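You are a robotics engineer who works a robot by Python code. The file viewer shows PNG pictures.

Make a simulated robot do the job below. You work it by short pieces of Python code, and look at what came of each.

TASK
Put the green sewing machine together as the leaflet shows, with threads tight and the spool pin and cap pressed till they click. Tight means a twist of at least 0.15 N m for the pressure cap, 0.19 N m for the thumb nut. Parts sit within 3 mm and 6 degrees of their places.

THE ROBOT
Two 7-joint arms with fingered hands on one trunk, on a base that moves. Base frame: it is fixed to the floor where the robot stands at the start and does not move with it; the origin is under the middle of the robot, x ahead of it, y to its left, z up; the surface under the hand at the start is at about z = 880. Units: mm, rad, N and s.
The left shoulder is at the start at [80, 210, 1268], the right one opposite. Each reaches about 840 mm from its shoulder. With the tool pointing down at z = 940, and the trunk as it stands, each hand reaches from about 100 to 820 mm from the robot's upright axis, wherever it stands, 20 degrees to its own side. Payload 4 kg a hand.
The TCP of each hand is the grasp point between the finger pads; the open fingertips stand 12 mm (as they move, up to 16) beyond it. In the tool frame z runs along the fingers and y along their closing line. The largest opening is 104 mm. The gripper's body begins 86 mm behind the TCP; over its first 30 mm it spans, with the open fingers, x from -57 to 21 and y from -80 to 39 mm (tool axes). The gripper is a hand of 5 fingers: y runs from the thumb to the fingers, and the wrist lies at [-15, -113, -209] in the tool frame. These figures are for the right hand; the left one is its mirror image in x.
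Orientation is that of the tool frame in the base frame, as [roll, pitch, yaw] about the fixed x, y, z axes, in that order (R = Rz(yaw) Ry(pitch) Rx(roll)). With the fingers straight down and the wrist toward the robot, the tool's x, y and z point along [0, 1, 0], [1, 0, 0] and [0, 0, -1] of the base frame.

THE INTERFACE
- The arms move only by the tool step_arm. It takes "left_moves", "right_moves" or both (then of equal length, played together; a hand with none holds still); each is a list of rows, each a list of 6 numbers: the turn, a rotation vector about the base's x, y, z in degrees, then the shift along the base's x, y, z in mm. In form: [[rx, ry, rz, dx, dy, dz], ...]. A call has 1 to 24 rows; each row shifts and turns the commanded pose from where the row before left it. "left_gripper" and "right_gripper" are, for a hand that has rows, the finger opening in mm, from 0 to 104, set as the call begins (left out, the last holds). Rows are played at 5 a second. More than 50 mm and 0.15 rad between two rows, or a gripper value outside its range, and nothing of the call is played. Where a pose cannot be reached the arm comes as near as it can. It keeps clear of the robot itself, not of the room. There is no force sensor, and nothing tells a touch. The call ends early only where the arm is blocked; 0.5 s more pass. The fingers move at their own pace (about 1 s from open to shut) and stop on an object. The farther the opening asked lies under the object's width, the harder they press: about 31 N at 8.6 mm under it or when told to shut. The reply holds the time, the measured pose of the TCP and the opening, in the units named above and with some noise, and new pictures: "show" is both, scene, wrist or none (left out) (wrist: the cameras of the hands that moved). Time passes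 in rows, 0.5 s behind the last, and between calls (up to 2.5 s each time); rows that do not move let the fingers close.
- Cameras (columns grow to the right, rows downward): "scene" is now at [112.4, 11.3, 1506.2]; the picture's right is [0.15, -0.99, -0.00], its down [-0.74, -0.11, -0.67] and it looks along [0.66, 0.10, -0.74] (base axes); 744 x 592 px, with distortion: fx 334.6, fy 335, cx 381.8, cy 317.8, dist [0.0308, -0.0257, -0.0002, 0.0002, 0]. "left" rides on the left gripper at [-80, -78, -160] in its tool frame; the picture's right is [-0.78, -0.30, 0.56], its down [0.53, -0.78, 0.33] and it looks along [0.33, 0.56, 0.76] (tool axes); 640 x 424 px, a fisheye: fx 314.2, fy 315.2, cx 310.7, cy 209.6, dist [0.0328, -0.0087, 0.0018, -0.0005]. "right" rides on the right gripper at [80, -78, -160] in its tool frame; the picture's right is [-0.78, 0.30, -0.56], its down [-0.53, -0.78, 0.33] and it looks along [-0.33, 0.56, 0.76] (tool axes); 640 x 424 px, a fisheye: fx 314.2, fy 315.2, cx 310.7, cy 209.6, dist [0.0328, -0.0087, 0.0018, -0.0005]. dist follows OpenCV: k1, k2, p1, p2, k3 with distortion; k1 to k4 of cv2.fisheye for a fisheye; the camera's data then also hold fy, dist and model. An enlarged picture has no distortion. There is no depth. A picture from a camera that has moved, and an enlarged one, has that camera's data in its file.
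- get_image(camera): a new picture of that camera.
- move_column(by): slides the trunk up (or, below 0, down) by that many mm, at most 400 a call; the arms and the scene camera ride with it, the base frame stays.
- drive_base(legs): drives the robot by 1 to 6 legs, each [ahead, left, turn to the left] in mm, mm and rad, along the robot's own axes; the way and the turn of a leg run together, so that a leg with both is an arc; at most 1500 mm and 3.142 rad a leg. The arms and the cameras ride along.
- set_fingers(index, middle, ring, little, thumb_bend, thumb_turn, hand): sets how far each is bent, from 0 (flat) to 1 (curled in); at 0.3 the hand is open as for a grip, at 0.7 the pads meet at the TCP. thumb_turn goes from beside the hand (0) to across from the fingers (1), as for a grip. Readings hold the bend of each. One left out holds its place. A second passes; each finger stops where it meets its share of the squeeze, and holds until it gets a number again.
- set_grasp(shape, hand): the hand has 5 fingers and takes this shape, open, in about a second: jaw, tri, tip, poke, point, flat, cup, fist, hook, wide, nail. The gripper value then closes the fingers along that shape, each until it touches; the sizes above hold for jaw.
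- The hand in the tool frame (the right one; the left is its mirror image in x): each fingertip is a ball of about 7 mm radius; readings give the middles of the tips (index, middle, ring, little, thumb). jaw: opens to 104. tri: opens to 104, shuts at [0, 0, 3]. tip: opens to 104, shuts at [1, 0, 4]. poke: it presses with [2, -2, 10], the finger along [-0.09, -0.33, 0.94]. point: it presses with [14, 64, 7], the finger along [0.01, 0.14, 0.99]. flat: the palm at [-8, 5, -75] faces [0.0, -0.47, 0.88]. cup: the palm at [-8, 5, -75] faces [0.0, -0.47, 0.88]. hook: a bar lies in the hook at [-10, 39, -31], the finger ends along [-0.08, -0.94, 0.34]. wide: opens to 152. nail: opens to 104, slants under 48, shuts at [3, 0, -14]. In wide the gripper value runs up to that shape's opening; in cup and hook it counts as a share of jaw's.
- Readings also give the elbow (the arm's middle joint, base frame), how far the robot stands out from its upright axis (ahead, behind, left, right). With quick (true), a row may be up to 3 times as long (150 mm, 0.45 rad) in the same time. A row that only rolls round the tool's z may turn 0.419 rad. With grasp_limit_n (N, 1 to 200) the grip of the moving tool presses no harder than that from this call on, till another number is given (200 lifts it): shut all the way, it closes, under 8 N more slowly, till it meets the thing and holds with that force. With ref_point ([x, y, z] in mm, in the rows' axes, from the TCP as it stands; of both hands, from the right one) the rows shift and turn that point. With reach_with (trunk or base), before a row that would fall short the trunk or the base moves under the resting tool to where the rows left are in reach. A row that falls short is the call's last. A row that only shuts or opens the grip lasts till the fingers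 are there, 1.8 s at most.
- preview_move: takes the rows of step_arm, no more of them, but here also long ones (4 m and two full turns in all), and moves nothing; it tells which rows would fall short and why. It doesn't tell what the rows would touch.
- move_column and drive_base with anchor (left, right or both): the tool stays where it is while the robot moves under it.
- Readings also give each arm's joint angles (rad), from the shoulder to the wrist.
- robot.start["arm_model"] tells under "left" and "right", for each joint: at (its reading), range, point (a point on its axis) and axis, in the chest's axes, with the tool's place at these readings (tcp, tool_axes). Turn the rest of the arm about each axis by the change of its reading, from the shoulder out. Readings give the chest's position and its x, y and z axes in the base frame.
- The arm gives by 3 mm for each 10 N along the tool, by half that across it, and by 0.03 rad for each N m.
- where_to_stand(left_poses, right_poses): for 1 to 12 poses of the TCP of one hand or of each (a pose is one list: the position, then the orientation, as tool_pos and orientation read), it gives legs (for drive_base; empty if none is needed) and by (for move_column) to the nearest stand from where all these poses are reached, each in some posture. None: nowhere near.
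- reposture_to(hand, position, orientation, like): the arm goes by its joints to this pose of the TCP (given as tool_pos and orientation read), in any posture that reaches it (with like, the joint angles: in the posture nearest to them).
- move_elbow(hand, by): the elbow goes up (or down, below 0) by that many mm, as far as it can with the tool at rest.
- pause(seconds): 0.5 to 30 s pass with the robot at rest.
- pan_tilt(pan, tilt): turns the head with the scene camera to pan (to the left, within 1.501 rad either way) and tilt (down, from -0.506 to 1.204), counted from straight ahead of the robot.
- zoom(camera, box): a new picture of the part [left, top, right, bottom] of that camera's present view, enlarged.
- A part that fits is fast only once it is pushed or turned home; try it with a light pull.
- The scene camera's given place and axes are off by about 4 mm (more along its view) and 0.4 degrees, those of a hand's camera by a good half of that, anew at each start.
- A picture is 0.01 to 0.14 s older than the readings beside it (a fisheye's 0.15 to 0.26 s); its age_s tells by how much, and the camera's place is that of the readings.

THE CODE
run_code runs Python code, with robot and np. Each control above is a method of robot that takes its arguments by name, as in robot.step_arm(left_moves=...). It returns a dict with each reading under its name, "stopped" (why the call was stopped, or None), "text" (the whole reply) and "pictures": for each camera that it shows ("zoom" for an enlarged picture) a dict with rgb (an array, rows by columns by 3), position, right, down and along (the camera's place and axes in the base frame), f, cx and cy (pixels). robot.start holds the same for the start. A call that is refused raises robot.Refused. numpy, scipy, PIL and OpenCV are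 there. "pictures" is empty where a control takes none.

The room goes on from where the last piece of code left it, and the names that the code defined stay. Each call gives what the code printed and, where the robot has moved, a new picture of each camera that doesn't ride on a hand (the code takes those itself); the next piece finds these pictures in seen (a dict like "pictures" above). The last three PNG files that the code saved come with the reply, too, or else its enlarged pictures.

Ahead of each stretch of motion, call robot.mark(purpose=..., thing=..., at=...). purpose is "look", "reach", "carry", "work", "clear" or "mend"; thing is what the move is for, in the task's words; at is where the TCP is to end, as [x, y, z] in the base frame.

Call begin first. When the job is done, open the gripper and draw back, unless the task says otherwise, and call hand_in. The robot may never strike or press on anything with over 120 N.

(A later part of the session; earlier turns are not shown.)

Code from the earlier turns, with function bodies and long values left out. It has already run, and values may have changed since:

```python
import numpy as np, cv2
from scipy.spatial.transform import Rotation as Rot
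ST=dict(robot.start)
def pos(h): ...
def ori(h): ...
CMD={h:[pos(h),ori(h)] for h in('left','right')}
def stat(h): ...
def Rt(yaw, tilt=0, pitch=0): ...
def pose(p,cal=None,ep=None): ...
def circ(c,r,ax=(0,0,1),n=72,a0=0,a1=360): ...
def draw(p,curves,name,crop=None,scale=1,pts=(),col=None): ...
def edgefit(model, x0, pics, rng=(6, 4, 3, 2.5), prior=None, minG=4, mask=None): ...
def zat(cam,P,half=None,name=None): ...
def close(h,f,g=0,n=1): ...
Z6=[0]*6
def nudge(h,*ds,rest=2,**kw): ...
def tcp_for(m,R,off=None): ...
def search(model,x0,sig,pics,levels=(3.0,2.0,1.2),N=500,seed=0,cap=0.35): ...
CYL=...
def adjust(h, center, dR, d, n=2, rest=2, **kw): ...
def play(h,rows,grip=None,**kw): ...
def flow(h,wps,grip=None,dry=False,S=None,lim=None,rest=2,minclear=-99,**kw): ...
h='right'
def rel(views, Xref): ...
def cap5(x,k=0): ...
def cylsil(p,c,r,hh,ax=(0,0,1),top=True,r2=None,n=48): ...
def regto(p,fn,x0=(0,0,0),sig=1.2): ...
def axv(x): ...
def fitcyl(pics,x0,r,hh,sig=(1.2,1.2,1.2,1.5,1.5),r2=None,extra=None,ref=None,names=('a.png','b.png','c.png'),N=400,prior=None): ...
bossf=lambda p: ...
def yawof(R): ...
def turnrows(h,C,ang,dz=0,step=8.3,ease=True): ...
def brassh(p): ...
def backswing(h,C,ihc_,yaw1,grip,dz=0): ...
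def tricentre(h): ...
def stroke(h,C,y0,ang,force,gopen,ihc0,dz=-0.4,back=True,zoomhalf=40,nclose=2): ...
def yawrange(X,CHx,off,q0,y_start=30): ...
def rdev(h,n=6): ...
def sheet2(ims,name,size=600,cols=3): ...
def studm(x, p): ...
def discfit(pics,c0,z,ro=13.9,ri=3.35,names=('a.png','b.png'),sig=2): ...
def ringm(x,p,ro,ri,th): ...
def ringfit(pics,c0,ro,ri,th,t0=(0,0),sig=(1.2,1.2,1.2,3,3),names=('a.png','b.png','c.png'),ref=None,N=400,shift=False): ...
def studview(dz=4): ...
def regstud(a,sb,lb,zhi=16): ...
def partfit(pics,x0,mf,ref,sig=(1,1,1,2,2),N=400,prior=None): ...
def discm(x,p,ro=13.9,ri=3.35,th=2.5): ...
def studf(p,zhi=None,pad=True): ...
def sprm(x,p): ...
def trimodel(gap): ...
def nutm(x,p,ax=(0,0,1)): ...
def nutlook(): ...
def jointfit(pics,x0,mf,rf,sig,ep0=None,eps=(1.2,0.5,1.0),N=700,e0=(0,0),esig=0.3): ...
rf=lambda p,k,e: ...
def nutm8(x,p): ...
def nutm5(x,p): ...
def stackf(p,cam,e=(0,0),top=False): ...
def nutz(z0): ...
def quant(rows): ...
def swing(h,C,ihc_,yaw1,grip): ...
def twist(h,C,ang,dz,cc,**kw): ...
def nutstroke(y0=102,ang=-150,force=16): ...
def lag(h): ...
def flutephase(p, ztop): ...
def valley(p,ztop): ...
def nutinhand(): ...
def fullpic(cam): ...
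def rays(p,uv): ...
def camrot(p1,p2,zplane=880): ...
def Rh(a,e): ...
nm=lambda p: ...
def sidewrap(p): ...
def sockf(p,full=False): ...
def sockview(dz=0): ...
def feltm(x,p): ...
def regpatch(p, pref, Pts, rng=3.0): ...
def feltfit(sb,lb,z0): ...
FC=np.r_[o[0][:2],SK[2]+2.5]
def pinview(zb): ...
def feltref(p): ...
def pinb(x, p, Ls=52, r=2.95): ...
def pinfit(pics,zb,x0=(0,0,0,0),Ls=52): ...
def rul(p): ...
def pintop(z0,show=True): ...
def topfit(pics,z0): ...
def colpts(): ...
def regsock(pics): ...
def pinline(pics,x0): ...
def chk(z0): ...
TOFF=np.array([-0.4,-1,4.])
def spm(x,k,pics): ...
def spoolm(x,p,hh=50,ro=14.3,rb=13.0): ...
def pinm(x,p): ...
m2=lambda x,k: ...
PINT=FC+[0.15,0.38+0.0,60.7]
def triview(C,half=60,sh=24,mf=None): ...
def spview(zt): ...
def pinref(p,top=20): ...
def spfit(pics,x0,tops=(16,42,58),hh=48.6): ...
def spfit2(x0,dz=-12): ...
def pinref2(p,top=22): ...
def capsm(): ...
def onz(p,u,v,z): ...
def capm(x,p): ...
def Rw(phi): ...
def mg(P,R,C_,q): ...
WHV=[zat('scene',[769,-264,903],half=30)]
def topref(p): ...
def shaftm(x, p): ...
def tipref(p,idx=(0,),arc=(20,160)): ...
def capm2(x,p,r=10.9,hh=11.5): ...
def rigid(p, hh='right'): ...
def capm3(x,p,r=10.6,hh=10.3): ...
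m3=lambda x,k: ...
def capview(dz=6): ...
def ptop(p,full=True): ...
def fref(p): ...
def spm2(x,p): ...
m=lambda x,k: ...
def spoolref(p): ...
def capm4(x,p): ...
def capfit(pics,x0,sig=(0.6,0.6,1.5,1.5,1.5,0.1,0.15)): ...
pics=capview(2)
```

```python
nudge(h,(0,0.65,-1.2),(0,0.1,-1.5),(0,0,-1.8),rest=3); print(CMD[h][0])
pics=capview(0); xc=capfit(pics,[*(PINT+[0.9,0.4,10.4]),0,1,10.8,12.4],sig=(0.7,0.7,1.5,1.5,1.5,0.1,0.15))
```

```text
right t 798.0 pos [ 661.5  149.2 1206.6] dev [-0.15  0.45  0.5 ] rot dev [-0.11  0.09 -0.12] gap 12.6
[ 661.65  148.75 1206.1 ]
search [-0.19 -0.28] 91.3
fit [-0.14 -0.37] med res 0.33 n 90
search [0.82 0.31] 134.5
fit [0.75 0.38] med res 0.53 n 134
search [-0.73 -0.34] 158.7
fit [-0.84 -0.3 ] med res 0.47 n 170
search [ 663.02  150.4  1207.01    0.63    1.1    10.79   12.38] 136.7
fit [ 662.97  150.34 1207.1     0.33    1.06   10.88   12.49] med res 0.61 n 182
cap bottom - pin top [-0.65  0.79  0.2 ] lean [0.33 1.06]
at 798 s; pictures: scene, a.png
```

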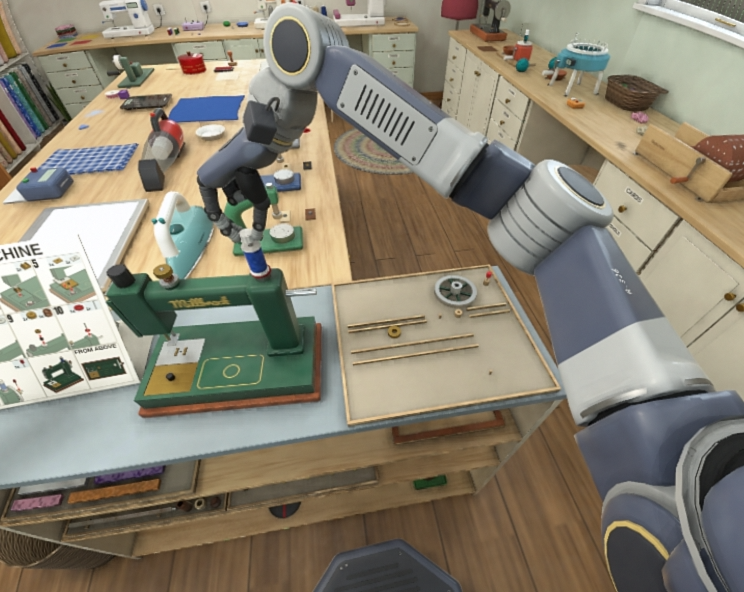

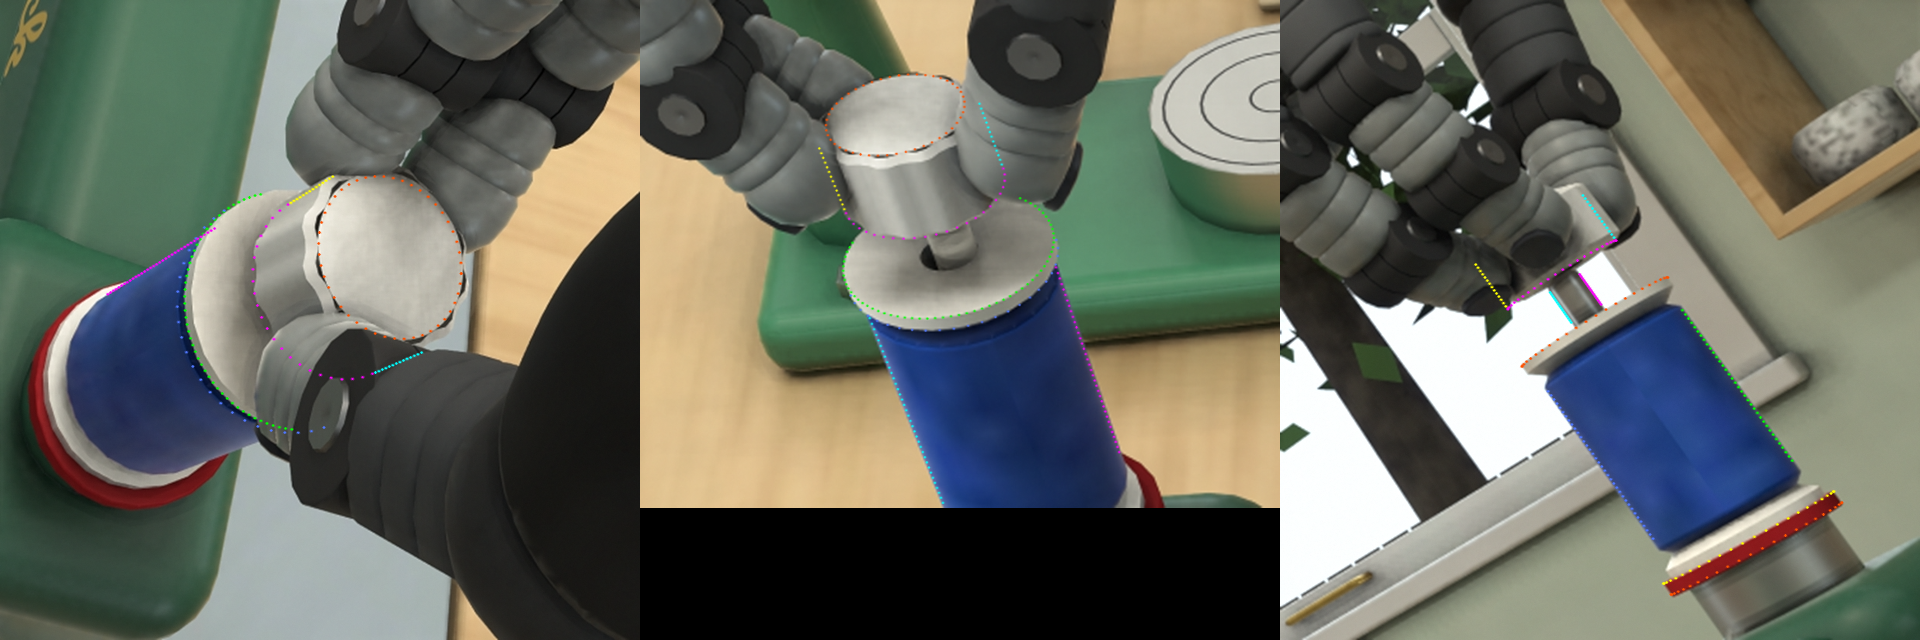

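```python
nudge(h,(0.3,-0.1,1.4),(1.1,-0.35,0),(0,0,-0.9),rest=3); print(CMD[h][0])
pics=capview(0); xc=capfit(pics,[*(PINT+[0.6,0.4,11.4]),0,1,10.8,12.4],sig=(0.7,0.7,1.2,1.5,1.5,0.1,0.15))
```

```text
right t 799.3 pos [ 663.4  149.2 1205. ] dev [ 0.35  0.9  -1.6 ] rot dev [-0.17  0.11 -0.12] gap 12.6
[ 663.05  148.3  1206.6 ]
search [-0.51  0.19] 91.0
fit [-0.5   0.11] med res 0.37 n 89
search [0.77 0.33] 136.6
fit [0.77 0.41] med res 0.47 n 140
search [-0.73 -0.41] 156.5
fit [-0.76 -0.34] med res 0.47 n 168
search [ 665.03  149.41 1205.73    0.51    2.87   10.87   12.57] 134.2
fit [ 665.08  149.41 1205.65    0.54    2.11   10.85   12.66] med res 0.56 n 169
cap bottom - pin top [ 1.42 -0.37 -1.4 ] lean [0.54 2.11]
at 799 s; pictures: scene, a.png
```

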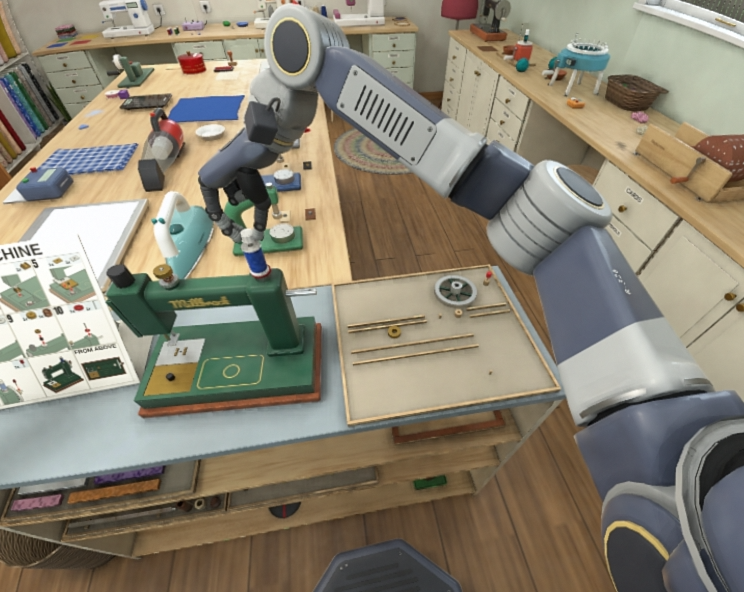

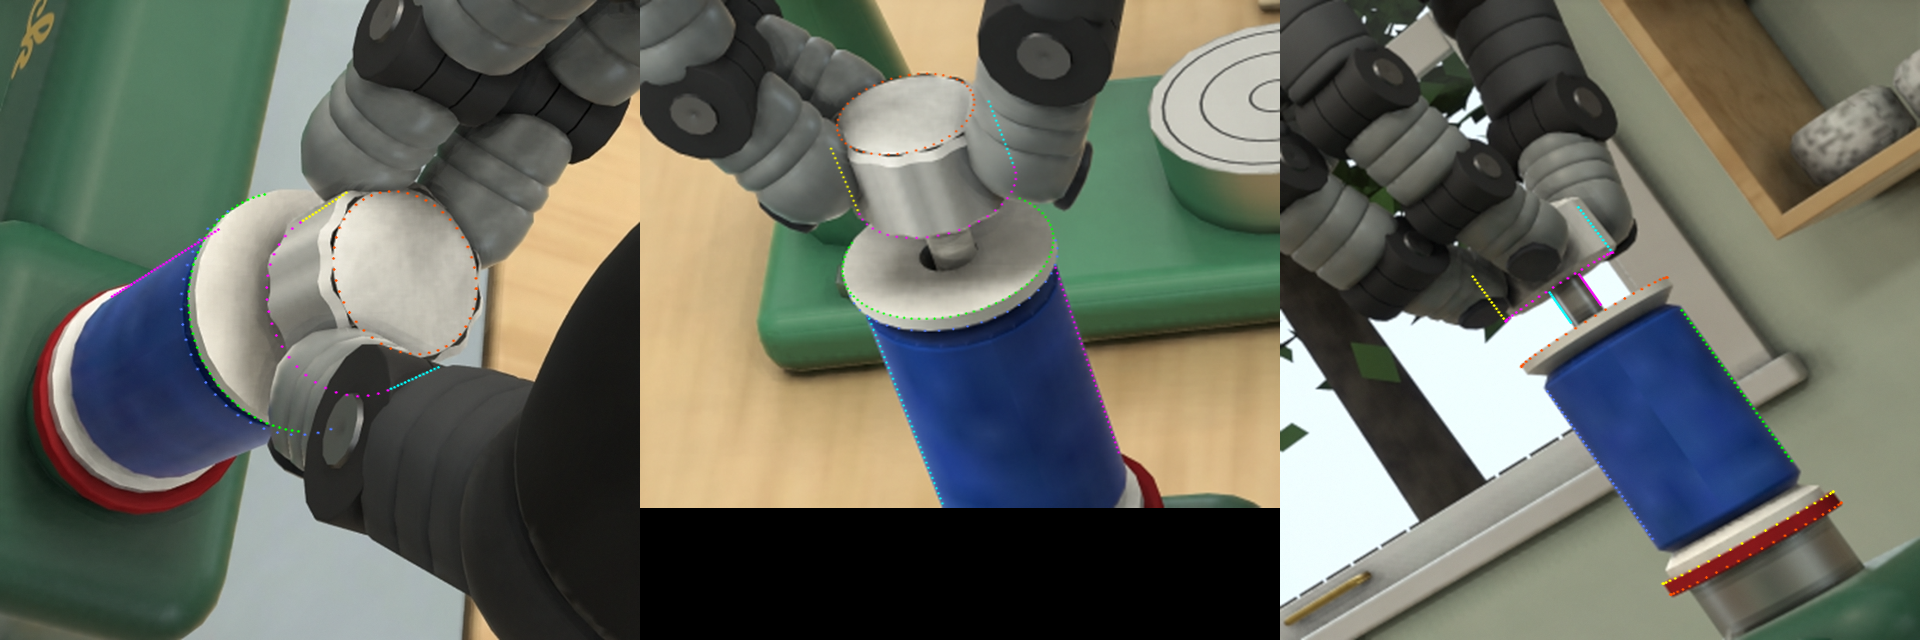

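```python
robot.mark(purpose='work',thing='white spool cap',at=[662.5,149,1196])
r=play(h,[[0.6,0,0,-0.3,0.1,-2.5],[0.6,0,0,-0.3,0.1,-3.5],[0,0,0,-0.2,0,-3],[0,0,0,0,0,-3],[0,0,0,0,0,-2.5],[0,0,0,0,0,-2],[0,0,0,0,0,-1.3]]+[Z6]*3); stat(h); print(CMD[h][0],ST['right_fingertips'])
pics=capview(-2); xc=capfit(pics,[*(PINT+[0.8,0.4,2.4]),0,0,10.8,12.4]); CP5=pics
```

```text
right t 801.4 pos [ 661.1  148.4 1195.1] dev [-1.15 -0.1   6.3 ] rot dev [ 0.14  0.   -0.17] gap 12.4
[ 662.25  148.5  1188.8 ] [[9.9, 9.9, 2.8], [-10.3, 13.2, 4.4], [-24.9, -3.9, -66.1], [-37.1, -5.1, -71.3], [-0.4, -13.7, 2.1]]
search [0.52 0.21] 74.9
fit [0.56 0.29] med res 0.31 n 78
search [0.95 0.48] 111.2
fit [1.04 0.53] med res 0.24 n 92
search [-1.67  0.81] 135.2
fit [-1.57  0.85] med res 0.55 n 145
search [ 664.82  150.15 1196.6    -0.84   -0.77   10.92   12.42] 127.1
fit [ 664.68  150.07 1196.59   -0.1     0.21   10.85   12.41] med res 0.58 n 154
cap bottom - pin top [  1.16   0.7  -10.22] lean [-0.1   0.21]
at 801 s; pictures: scene, a.png
```

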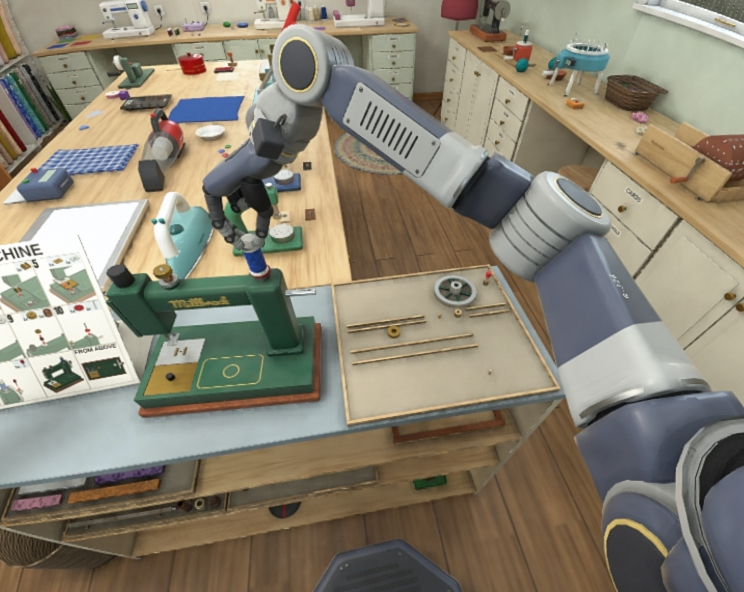

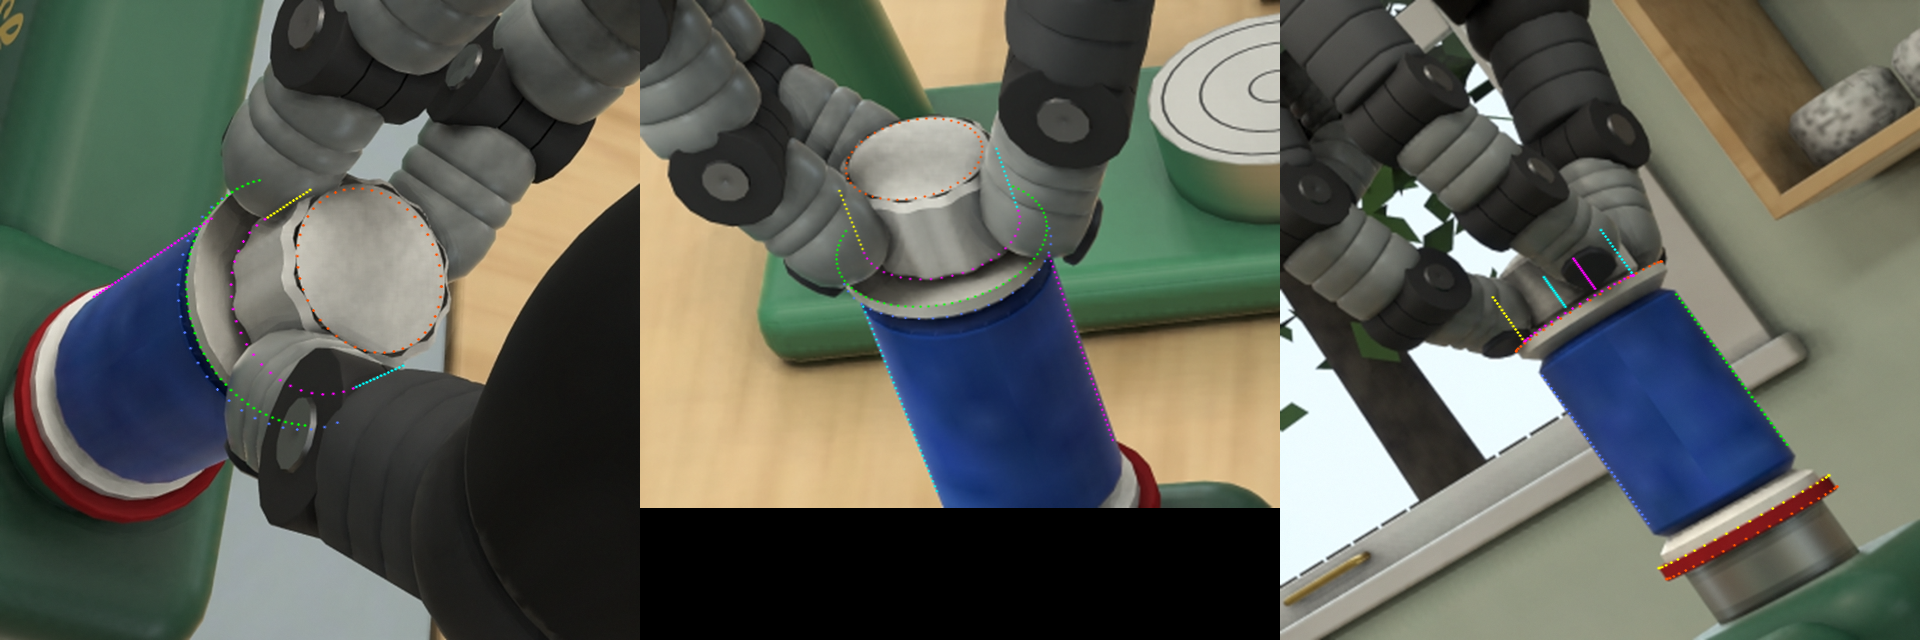

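```python
r=play(h,[[0,0,0,0,0,3.5],[0,0,0,0,0,3]],grip=0,grasp_limit_n=2); stat(h)
r=play(h,[Z6,[0,0,0,0,0,2],[0,0,0,0,0,2],[0,0,0,0,0,2]]+[Z6]*3); stat(h); print(CMD[h][0],ST['right_fingertips'])
pics=capview(-2); xc=capfit(pics,[*(PINT+[0.9,0.5,3.4]),0,0,10.8,12.4]); CP6=pics
```

```text
right t 802.3 pos [ 662.2  148.6 1195.9] dev [-0.05  0.1   0.6 ] rot dev [-0.23  0.4  -0.02] gap 12.8
right t 803.8 pos [ 662.8  149.8 1200.1] dev [ 0.55  1.3  -1.2 ] rot dev [-0.11  0.37 -0.25] gap 13.5
[ 662.25  148.5  1201.3 ] [[9.0, 13.2, 4.1], [-10.0, 13.7, 3.7], [-25.6, -6.0, -60.1], [-36.1, -6.9, -65.9], [-0.2, -16.8, 3.1]]
search [ 0.64 -0.22] 80.8
fit [ 0.58 -0.2 ] med res 0.36 n 87
search [0.9  0.42] 125.0
fit [0.95 0.46] med res 0.47 n 117
search [-1.96 -0.46] 132.9
fit [-1.91 -0.46] med res 0.59 n 147
search [ 664.59  149.86 1196.75   -1.04    0.08   10.8    12.52] 135.6
fit [ 664.74  149.94 1196.68   -0.66    1.15   10.89   12.47] med res 0.49 n 167
cap bottom - pin top [  1.35   0.36 -10.19] lean [-0.66  1.15]
at 804 s; pictures: scene, a.png
```

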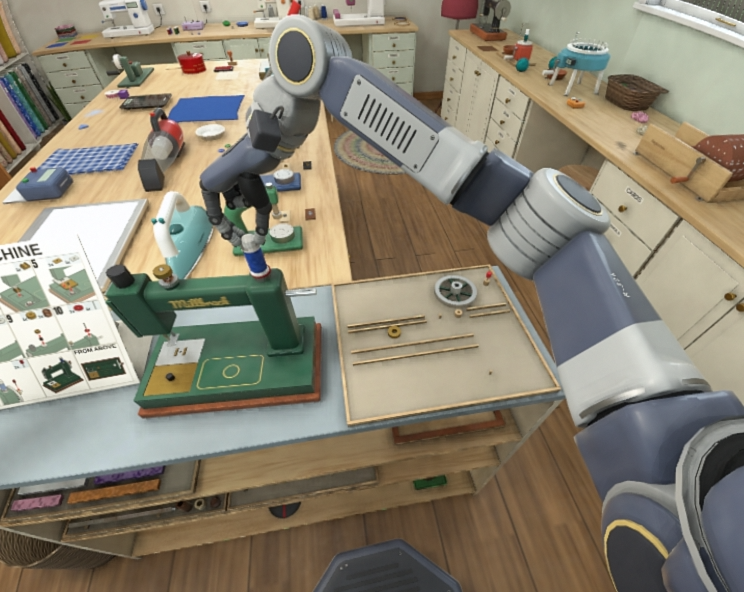

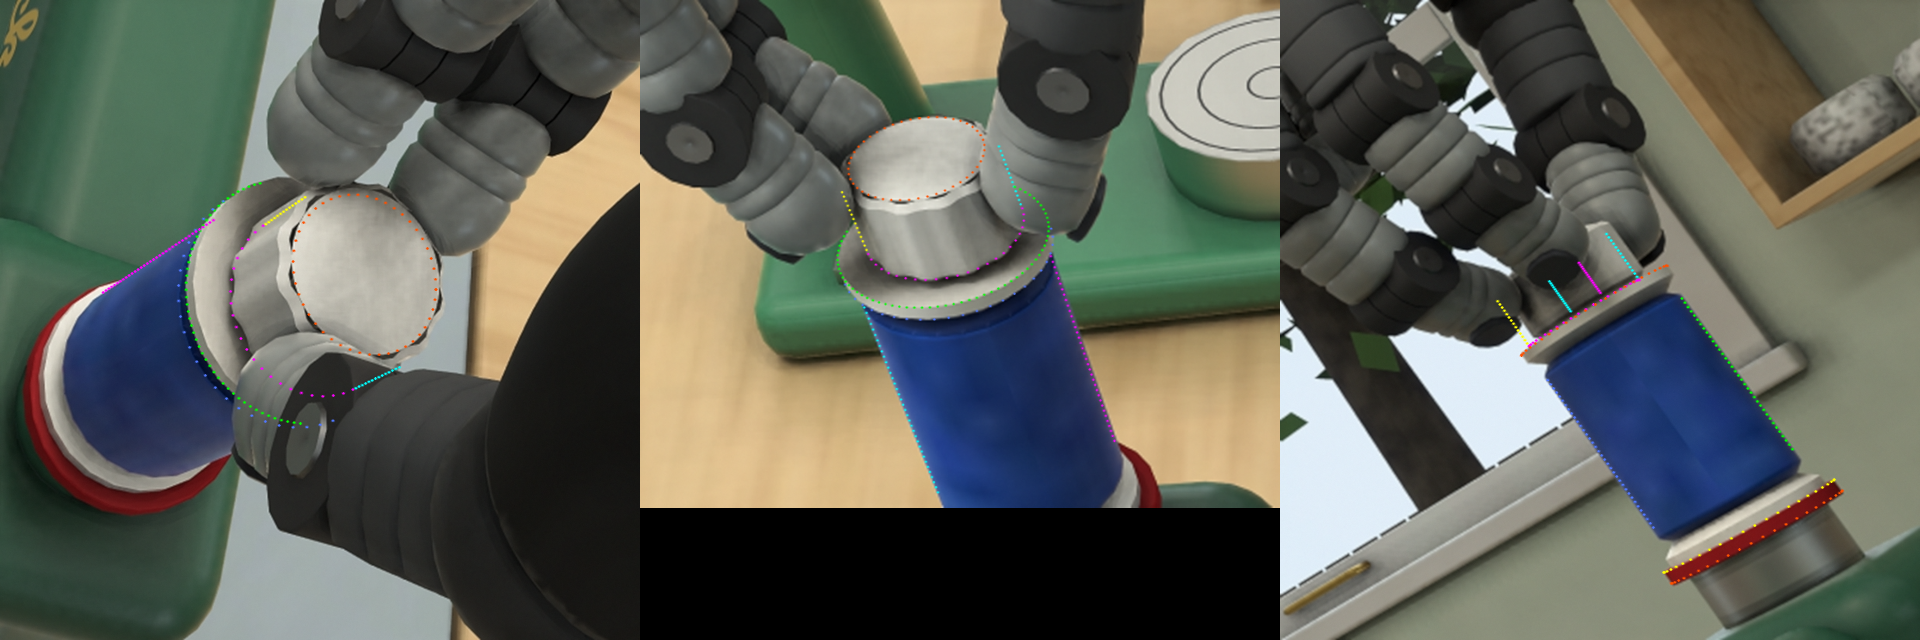

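```python
robot.mark(purpose='clear',thing='white spool cap',at=[663,149,1235])
r=play(h,[Z6],grip=44,grasp_limit_n=200); stat(h)
CYL['spin']=(664,149.8,11,1197); RW0=Rt(-15,0); WH=np.array([769.2,-264.3,917.4])
robot.mark(purpose='reach',thing='hand wheel',at=[769,-264,914])
Pt=tcp_for(WH+[0,0,22],RW0,TOFF)
flow(h,[(CMD[h][0]+[0,0,32],None),((690,20,1225),Rt(58,0)),(Pt+[-8,30,70],RW0),(Pt,RW0)],S=trimodel(44),rest=3)
a=zat('right',WH-[0,0,12],half=105); sb=zat('scene',WH-[0,0,12],half=30)
sheet2([draw(p_,[],None) for p_ in (a,sb)],'a.png',size=800)
```

```text
right t 805.2 pos [ 660.8  150.8 1200.9] dev [-1.45  2.3  -0.4 ] rot dev [-0.19  0.33 -0.19] gap 43.0
rows 19 near {} | every row is in reach
right t 810.3 pos [ 769.4 -262.3  941. ] dev [-0.87  1.87 -2.4 ] rot dev [ 0.5   0.32 -0.11] gap 43.3
elbow [383.3, -373.2, 1191.0] [0.778, 1.311, -1.602, 1.131, 0.899, -0.937, 0.812]
at 810 s; pictures: scene, a.png
```

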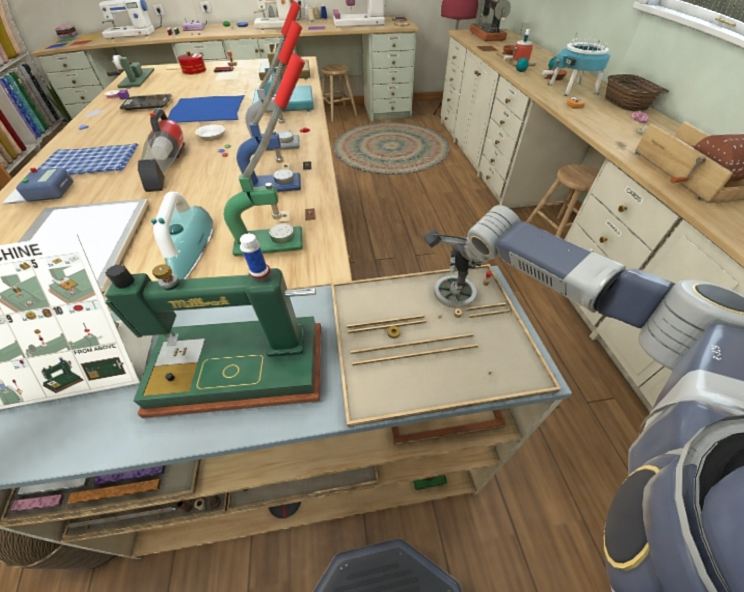

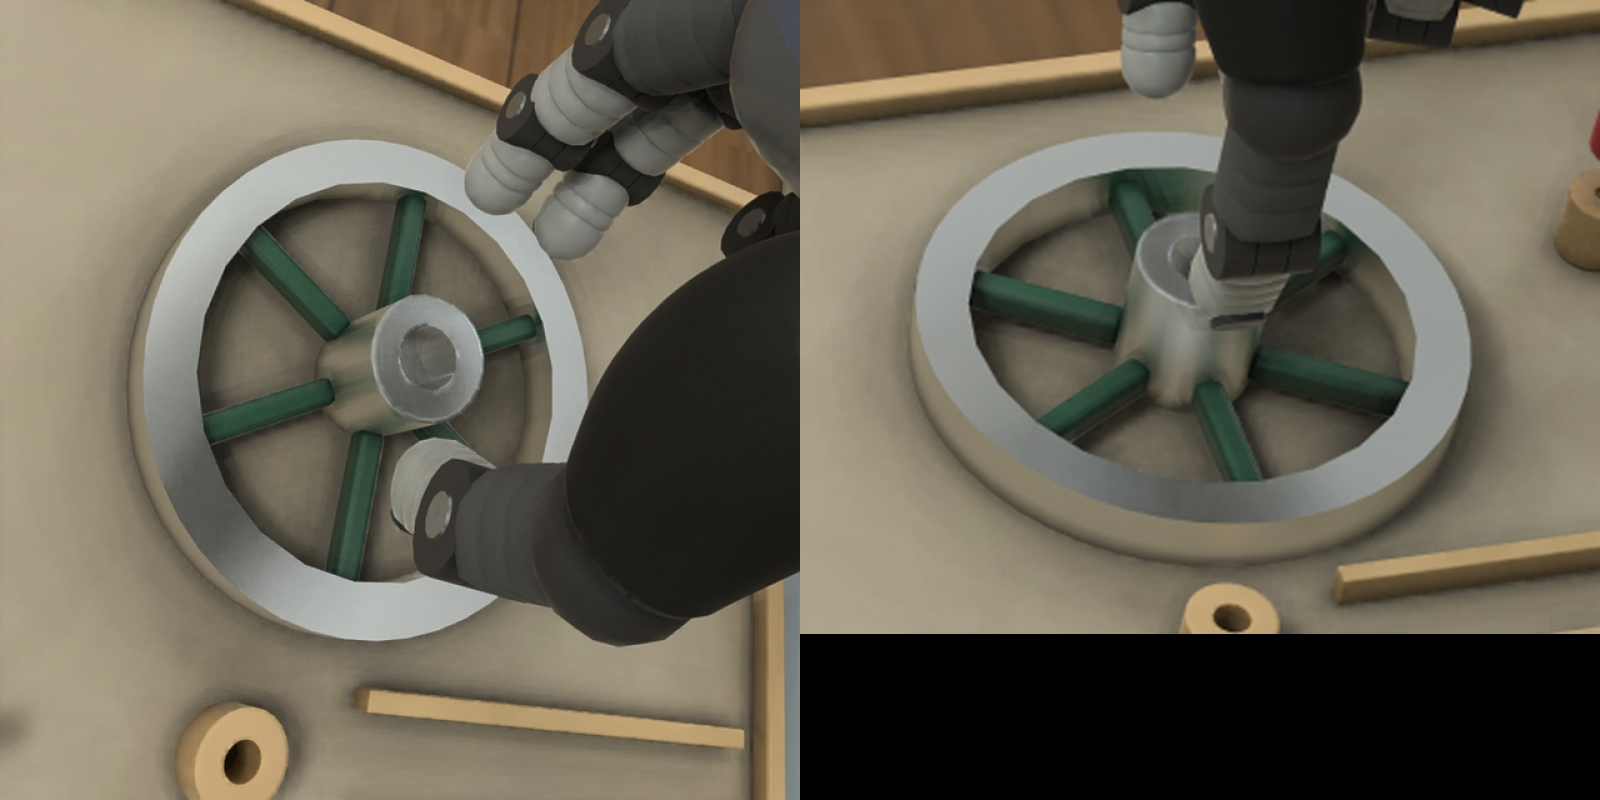

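```python
def wheelm(c,ax,p,g,full=True):
    # c: centre of the hub's long end; ax: from the rim toward that end; g: drop to rim face, Ro, Ri, thickness, hub r
    c=np.array(c); ax=np.array(ax,float); ax/=np.linalg.norm(ax); v=pose(p)[0]-c; sgn=(pose(p)[0]-(c-ax*(g[0]+g[3]/2)))@ax
    f=c-ax*g[0]; b=f-ax*g[3]
    if sgn>0:
        s=cylsil(p,f,g[1],g[3],ax,n=96); o=[circ(f,g[1],ax,n=120),circ(f,g[2],ax,n=100),s[1],circ(c,g[4]-0.3,ax,n=40)]
        hs=cylsil(p,c,g[4],14,ax); o+=[np.linspace(q[0],q[-1],10) for q in hs[2:]]
    else:
        s=cylsil(p,b,g[1],g[3],-ax,n=96); o=[circ(b,g[1],ax,n=120),circ(b,g[2],ax,n=100),s[1]]
    return o
pics=[a,sb,WHV[0]]
m=lambda x,k:wheelm(x[:3],[0,0,1],pics[k],x[3:8])
x=search(m,[*WH,15.5,54,44,12,13],[1.5,1.5,1.5,1,1.5,1.5,1,0.3],pics,N=600); x=edgefit(m,x,pics,rng=(3,2)); WG=x[3:8].copy(); WH=x[:3].copy()
cv_=zat('scene',FC+[0,0,32],half=34); cl_=zat('left',FC+[0,0,32],half=32)
sheet2([draw(p_,m(x,k),None) for k,p_ in enumerate(pics)]+[draw(cv_,[],None),draw(cl_,[],None)],'a.png',size=640,cols=3); print(ori(h).T@(WH-pos(h)))
```

```text
search [ 766.69 -263.12  918.99   15.45   51.85   41.79   10.53   13.13] 661.2
fit [ 766.44 -262.95  919.29   15.53   51.87   41.68   10.29   13.11] med res 0.51 n 727
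[-1.55 -2.53 21.71]
at 810 s; pictures: a.png
```

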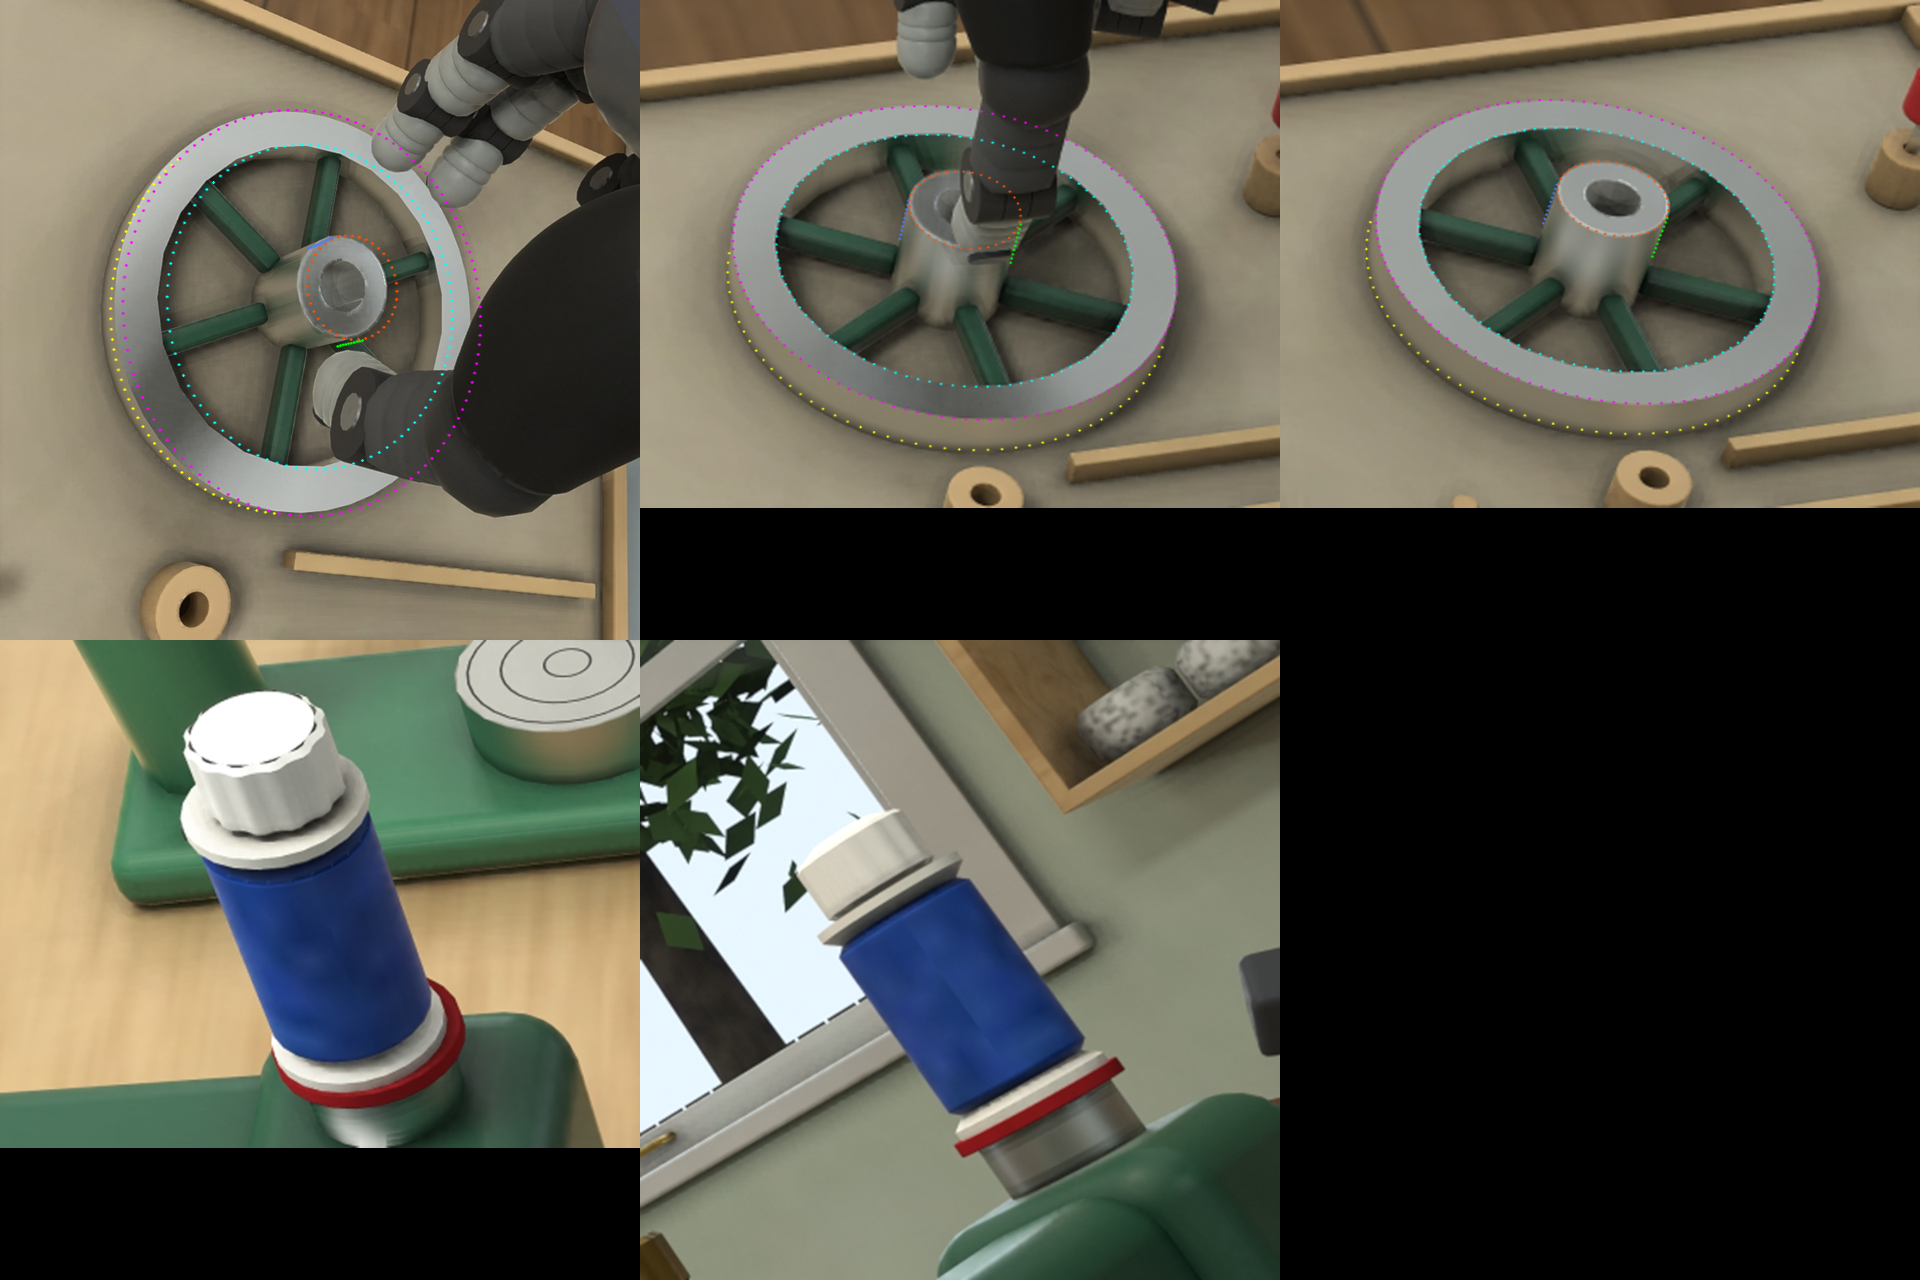

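```python
pics=[sb,WHV[0]]
m=lambda x,k:wheelm([x[0],x[1],889.6+x[2]+x[5]+0.5],[0,0,1],pics[k],x[2:7])
x=edgefit(m,[769,-264.3,15.5,52,41.8,10.5,13.1],pics,rng=(8,5,3,2)); WG=x[2:7].copy(); WHs=np.array([x[0],x[1],889.6+x[2]+x[5]+0.5]); print(WHs,WG)
m1=lambda x,k:wheelm(x[:3],axv(x[3:5]),a,WG); x1=search(m1,[*WHs,0,0],[1.5,1.5,1.5,0.5,0.5],[a],N=300); x1=edgefit(m1,x1,[a],rng=(3,2))
print(ori(h).T@(x1[:3]-pos(h)),ori(h).T@(WHs-pos(h)))
sheet2([draw(a,m1(x1,0)+tipref(a,(0,1)),None),draw(sb,m(x,0)+tipref(sb,(0,)),None)],'a.png',size=750)
```

```text
fit [ 767.77 -263.8    15.63   51.98   41.81   12.24   13.22] med res 0.51 n 607
[ 767.77 -263.8   917.97] [15.63 51.98 41.81 12.24 13.22]
search [ 767.33 -262.75  913.81   -0.17    0.54] 269.6
fit [ 767.14 -262.22  914.98   -0.06    0.09] med res 0.3 n 288
[-0.69 -2.01 26.03] [-2.04 -1.01 23.02]
at 810 s; pictures: a.png
```

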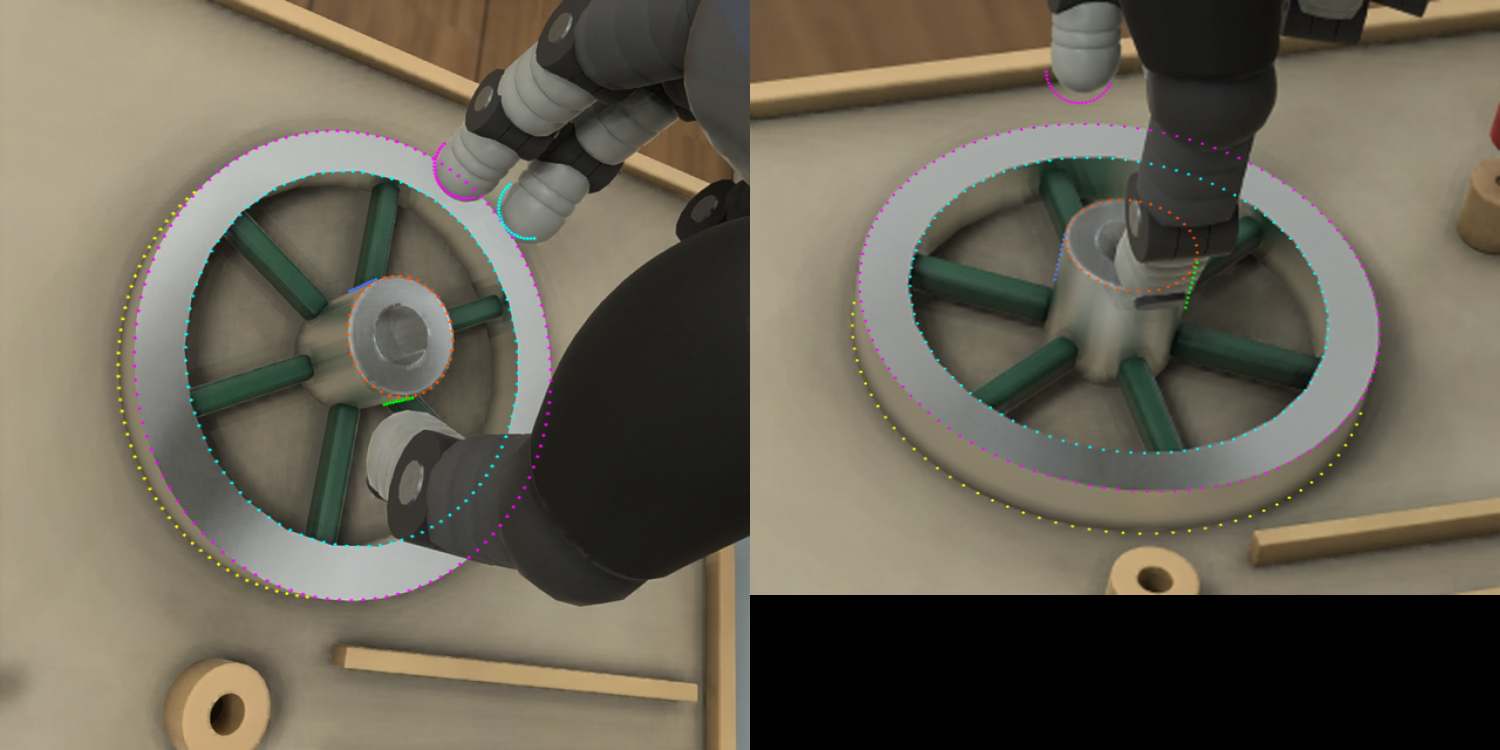

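```python
WG[3]=10.5; CYL.pop('hub'); CYL.pop('wheel')
d=ori(h)@np.array([-0.6,-1.2,29.3]); print(d)
nudge(h,d*[0.5,0.5,0.25],d*[0.5,0.5,0.35],d*[0,0,0.27],d*[0,0,0.13],rest=3)
a=zat('right',WHs-[0,0,12],half=115); sb=zat('scene',WHs-[0,0,12],half=30)
m1=lambda x,k:wheelm(x[:3],axv(x[3:5]),a,WG); x1=search(m1,[*(pos(h)+ori(h)@[0,-1,-3.3]),0,0],[1.5,1.5,1.5,0.5,0.5],[a],N=300); x1=edgefit(m1,x1,[a],rng=(3,2))
print(ori(h).T@(x1[:3]-pos(h)),ST['right_fingertips'])
sheet2([draw(a,m1(x1,0)+tipref(a,(0,1)),None),draw(sb,wheelm(WHs,[0,0,1],sb,WG)+tipref(sb,(0,)),None)],'a.png',size=750)
```

```text
[ -1.48  -0.01 -29.29]
right t 811.8 pos [ 766.7 -262.3  912.5] dev [-2.09  1.88 -1.61] rot dev [ 0.5   0.32 -0.11] gap 43.3
search [ 767.91 -263.11  917.52   -0.39    0.2 ] 236.7
fit [ 767.93 -263.08  917.35   -0.2     0.26] med res 0.43 n 252
[-0.4   1.36 -4.86] [[9.2, 28.5, 3.5], [-8.8, 29.2, 4.2], [-24.8, -6.9, -56.5], [-37.0, -7.4, -61.8], [-0.1, -30.3, 3.1]]
at 812 s; pictures: scene, a.png
```

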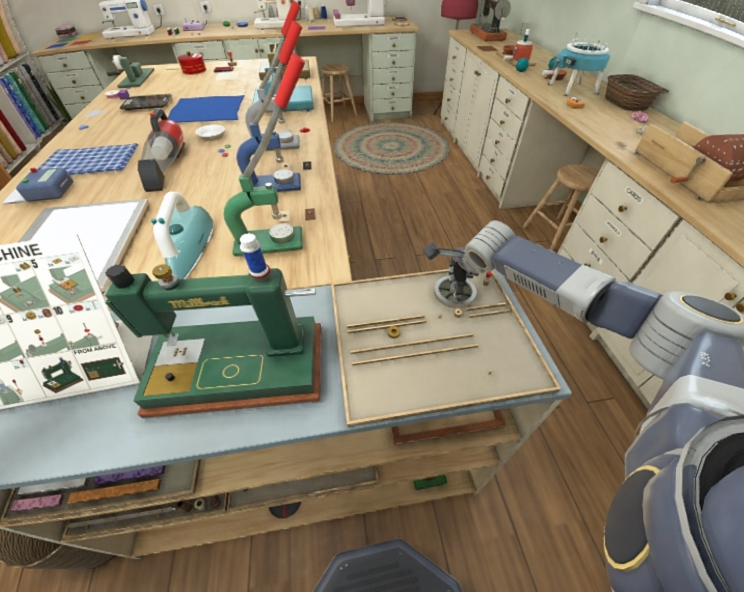

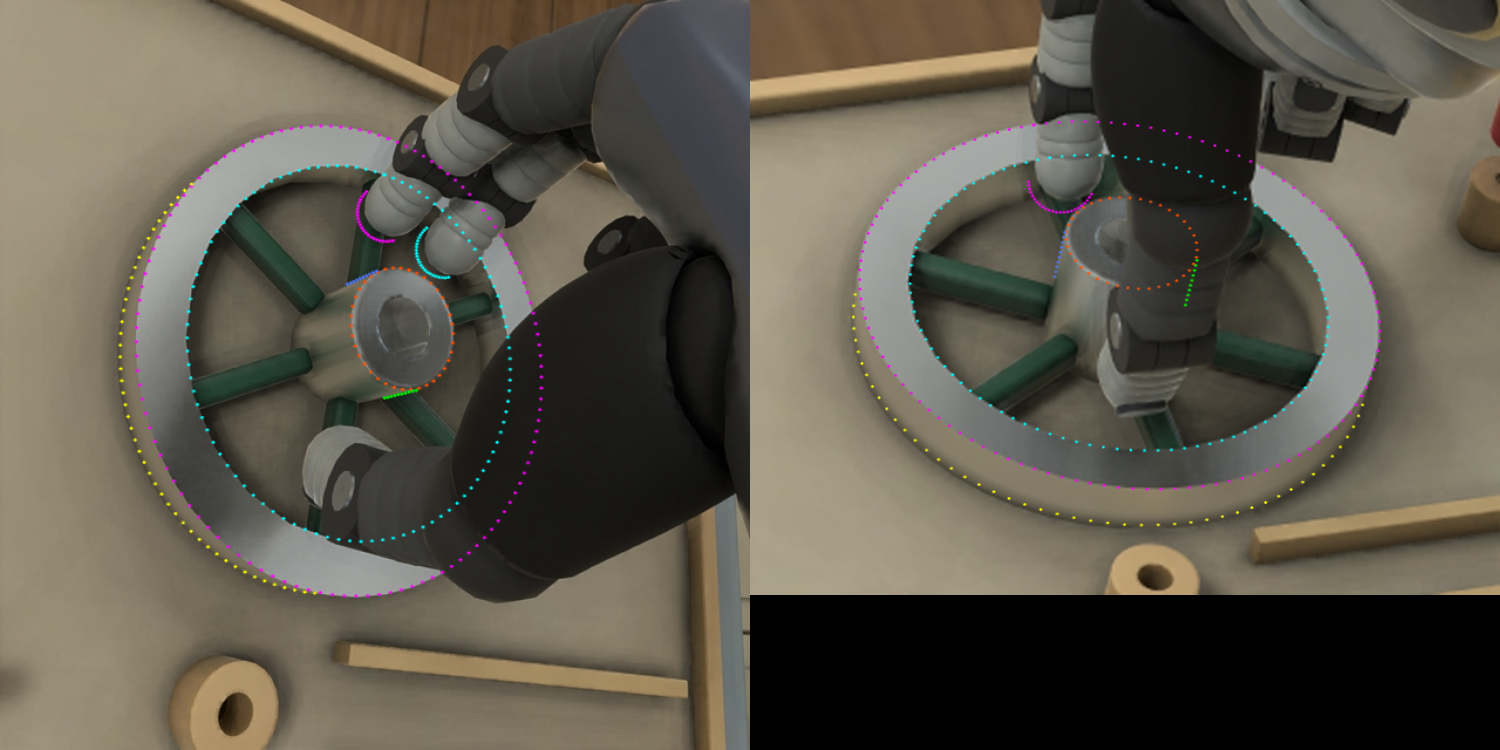

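```python
close(h,16,n=3); print(tricentre(h),ST['right_fingertips'])
robot.mark(purpose='carry',thing='hand wheel',at=[655,100,1076])
nudge(h,(0,0,5),(0,0,10),(0,0,15),(0,0,12),rest=3); print(tricentre(h),ST['right_fingertips'])
c0=pos(h)+ori(h)@[0,0,-3.6]
a=zat('right',c0-[0,0,12],half=115); sb=zat('scene',c0-[0,0,12],half=30)
m1=lambda x,k:wheelm(x[:3],axv(x[3:5]),a,WG); x1=search(m1,[*c0,0,0],[1.5,1.5,1.5,1.5,1.5],[a],N=400); x1=edgefit(m1,x1,[a],rng=(3,2))
print(ori(h).T@(x1[:3]-pos(h)),ori(h).T@axv(x1[3:5]))
m2=lambda x,k:wheelm(x[:3],axv(x[3:5]),sb,WG); x2=search(m2,x1,[1.5,1.5,1.5,1.5,1.5],[sb],N=400); x2=edgefit(m2,x2,[sb],rng=(3,2))
sheet2([draw(a,m1(x1,0)+tipref(a,(0,1)),None),draw(sb,m2(x2,0)+tipref(sb,(0,)),None)],'a.png',size=750)
```

```text
right t 813.9 pos [ 766.9 -262.4  912.2] dev [-1.89  1.78 -1.91] rot dev [ 0.5   0.32 -0.11] gap 18.1
tips [8.9, 15.1, 3.8] [-0.1, -18.6, 2.9] mid [ 766.34 -257.67  908.89]
(array([ 0.94, -0.83]), np.float64(17.803562657358476)) [[8.9, 15.1, 3.8], [-7.4, 14.9, 3.3], [-24.9, -7.0, -63.2], [-36.1, -8.4, -67.7], [-0.1, -18.6, 2.9]]
right t 815.4 pos [ 768.3 -262.2  954. ] dev [-0.49  1.98 -2.11] rot dev [ 0.5   0.32 -0.11] gap 16.0
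(array([0.44, 0.11]), np.float64(17.213625265254144)) [[8.9, 15.1, 3.8], [-9.3, 14.3, 4.0], [-24.8, -3.7, -65.8], [-37.5, -5.7, -70.7], [0.0, -17.1, 2.6]]
search [ 767.58 -263.39  958.02    0.63   -0.34] 202.4
fit [ 767.7  -263.31  958.2     1.18   -0.07] med res 0.33 n 247
[-1.2  -0.32 -4.2 ] [ 0.01  0.01 -1.  ]
search [ 767.67 -263.23  959.26    1.22   -0.05] 200.8
fit [ 769.03 -264.    957.83    1.08    0.02] med res 0.25 n 230
at 815 s; pictures: scene, a.png
```

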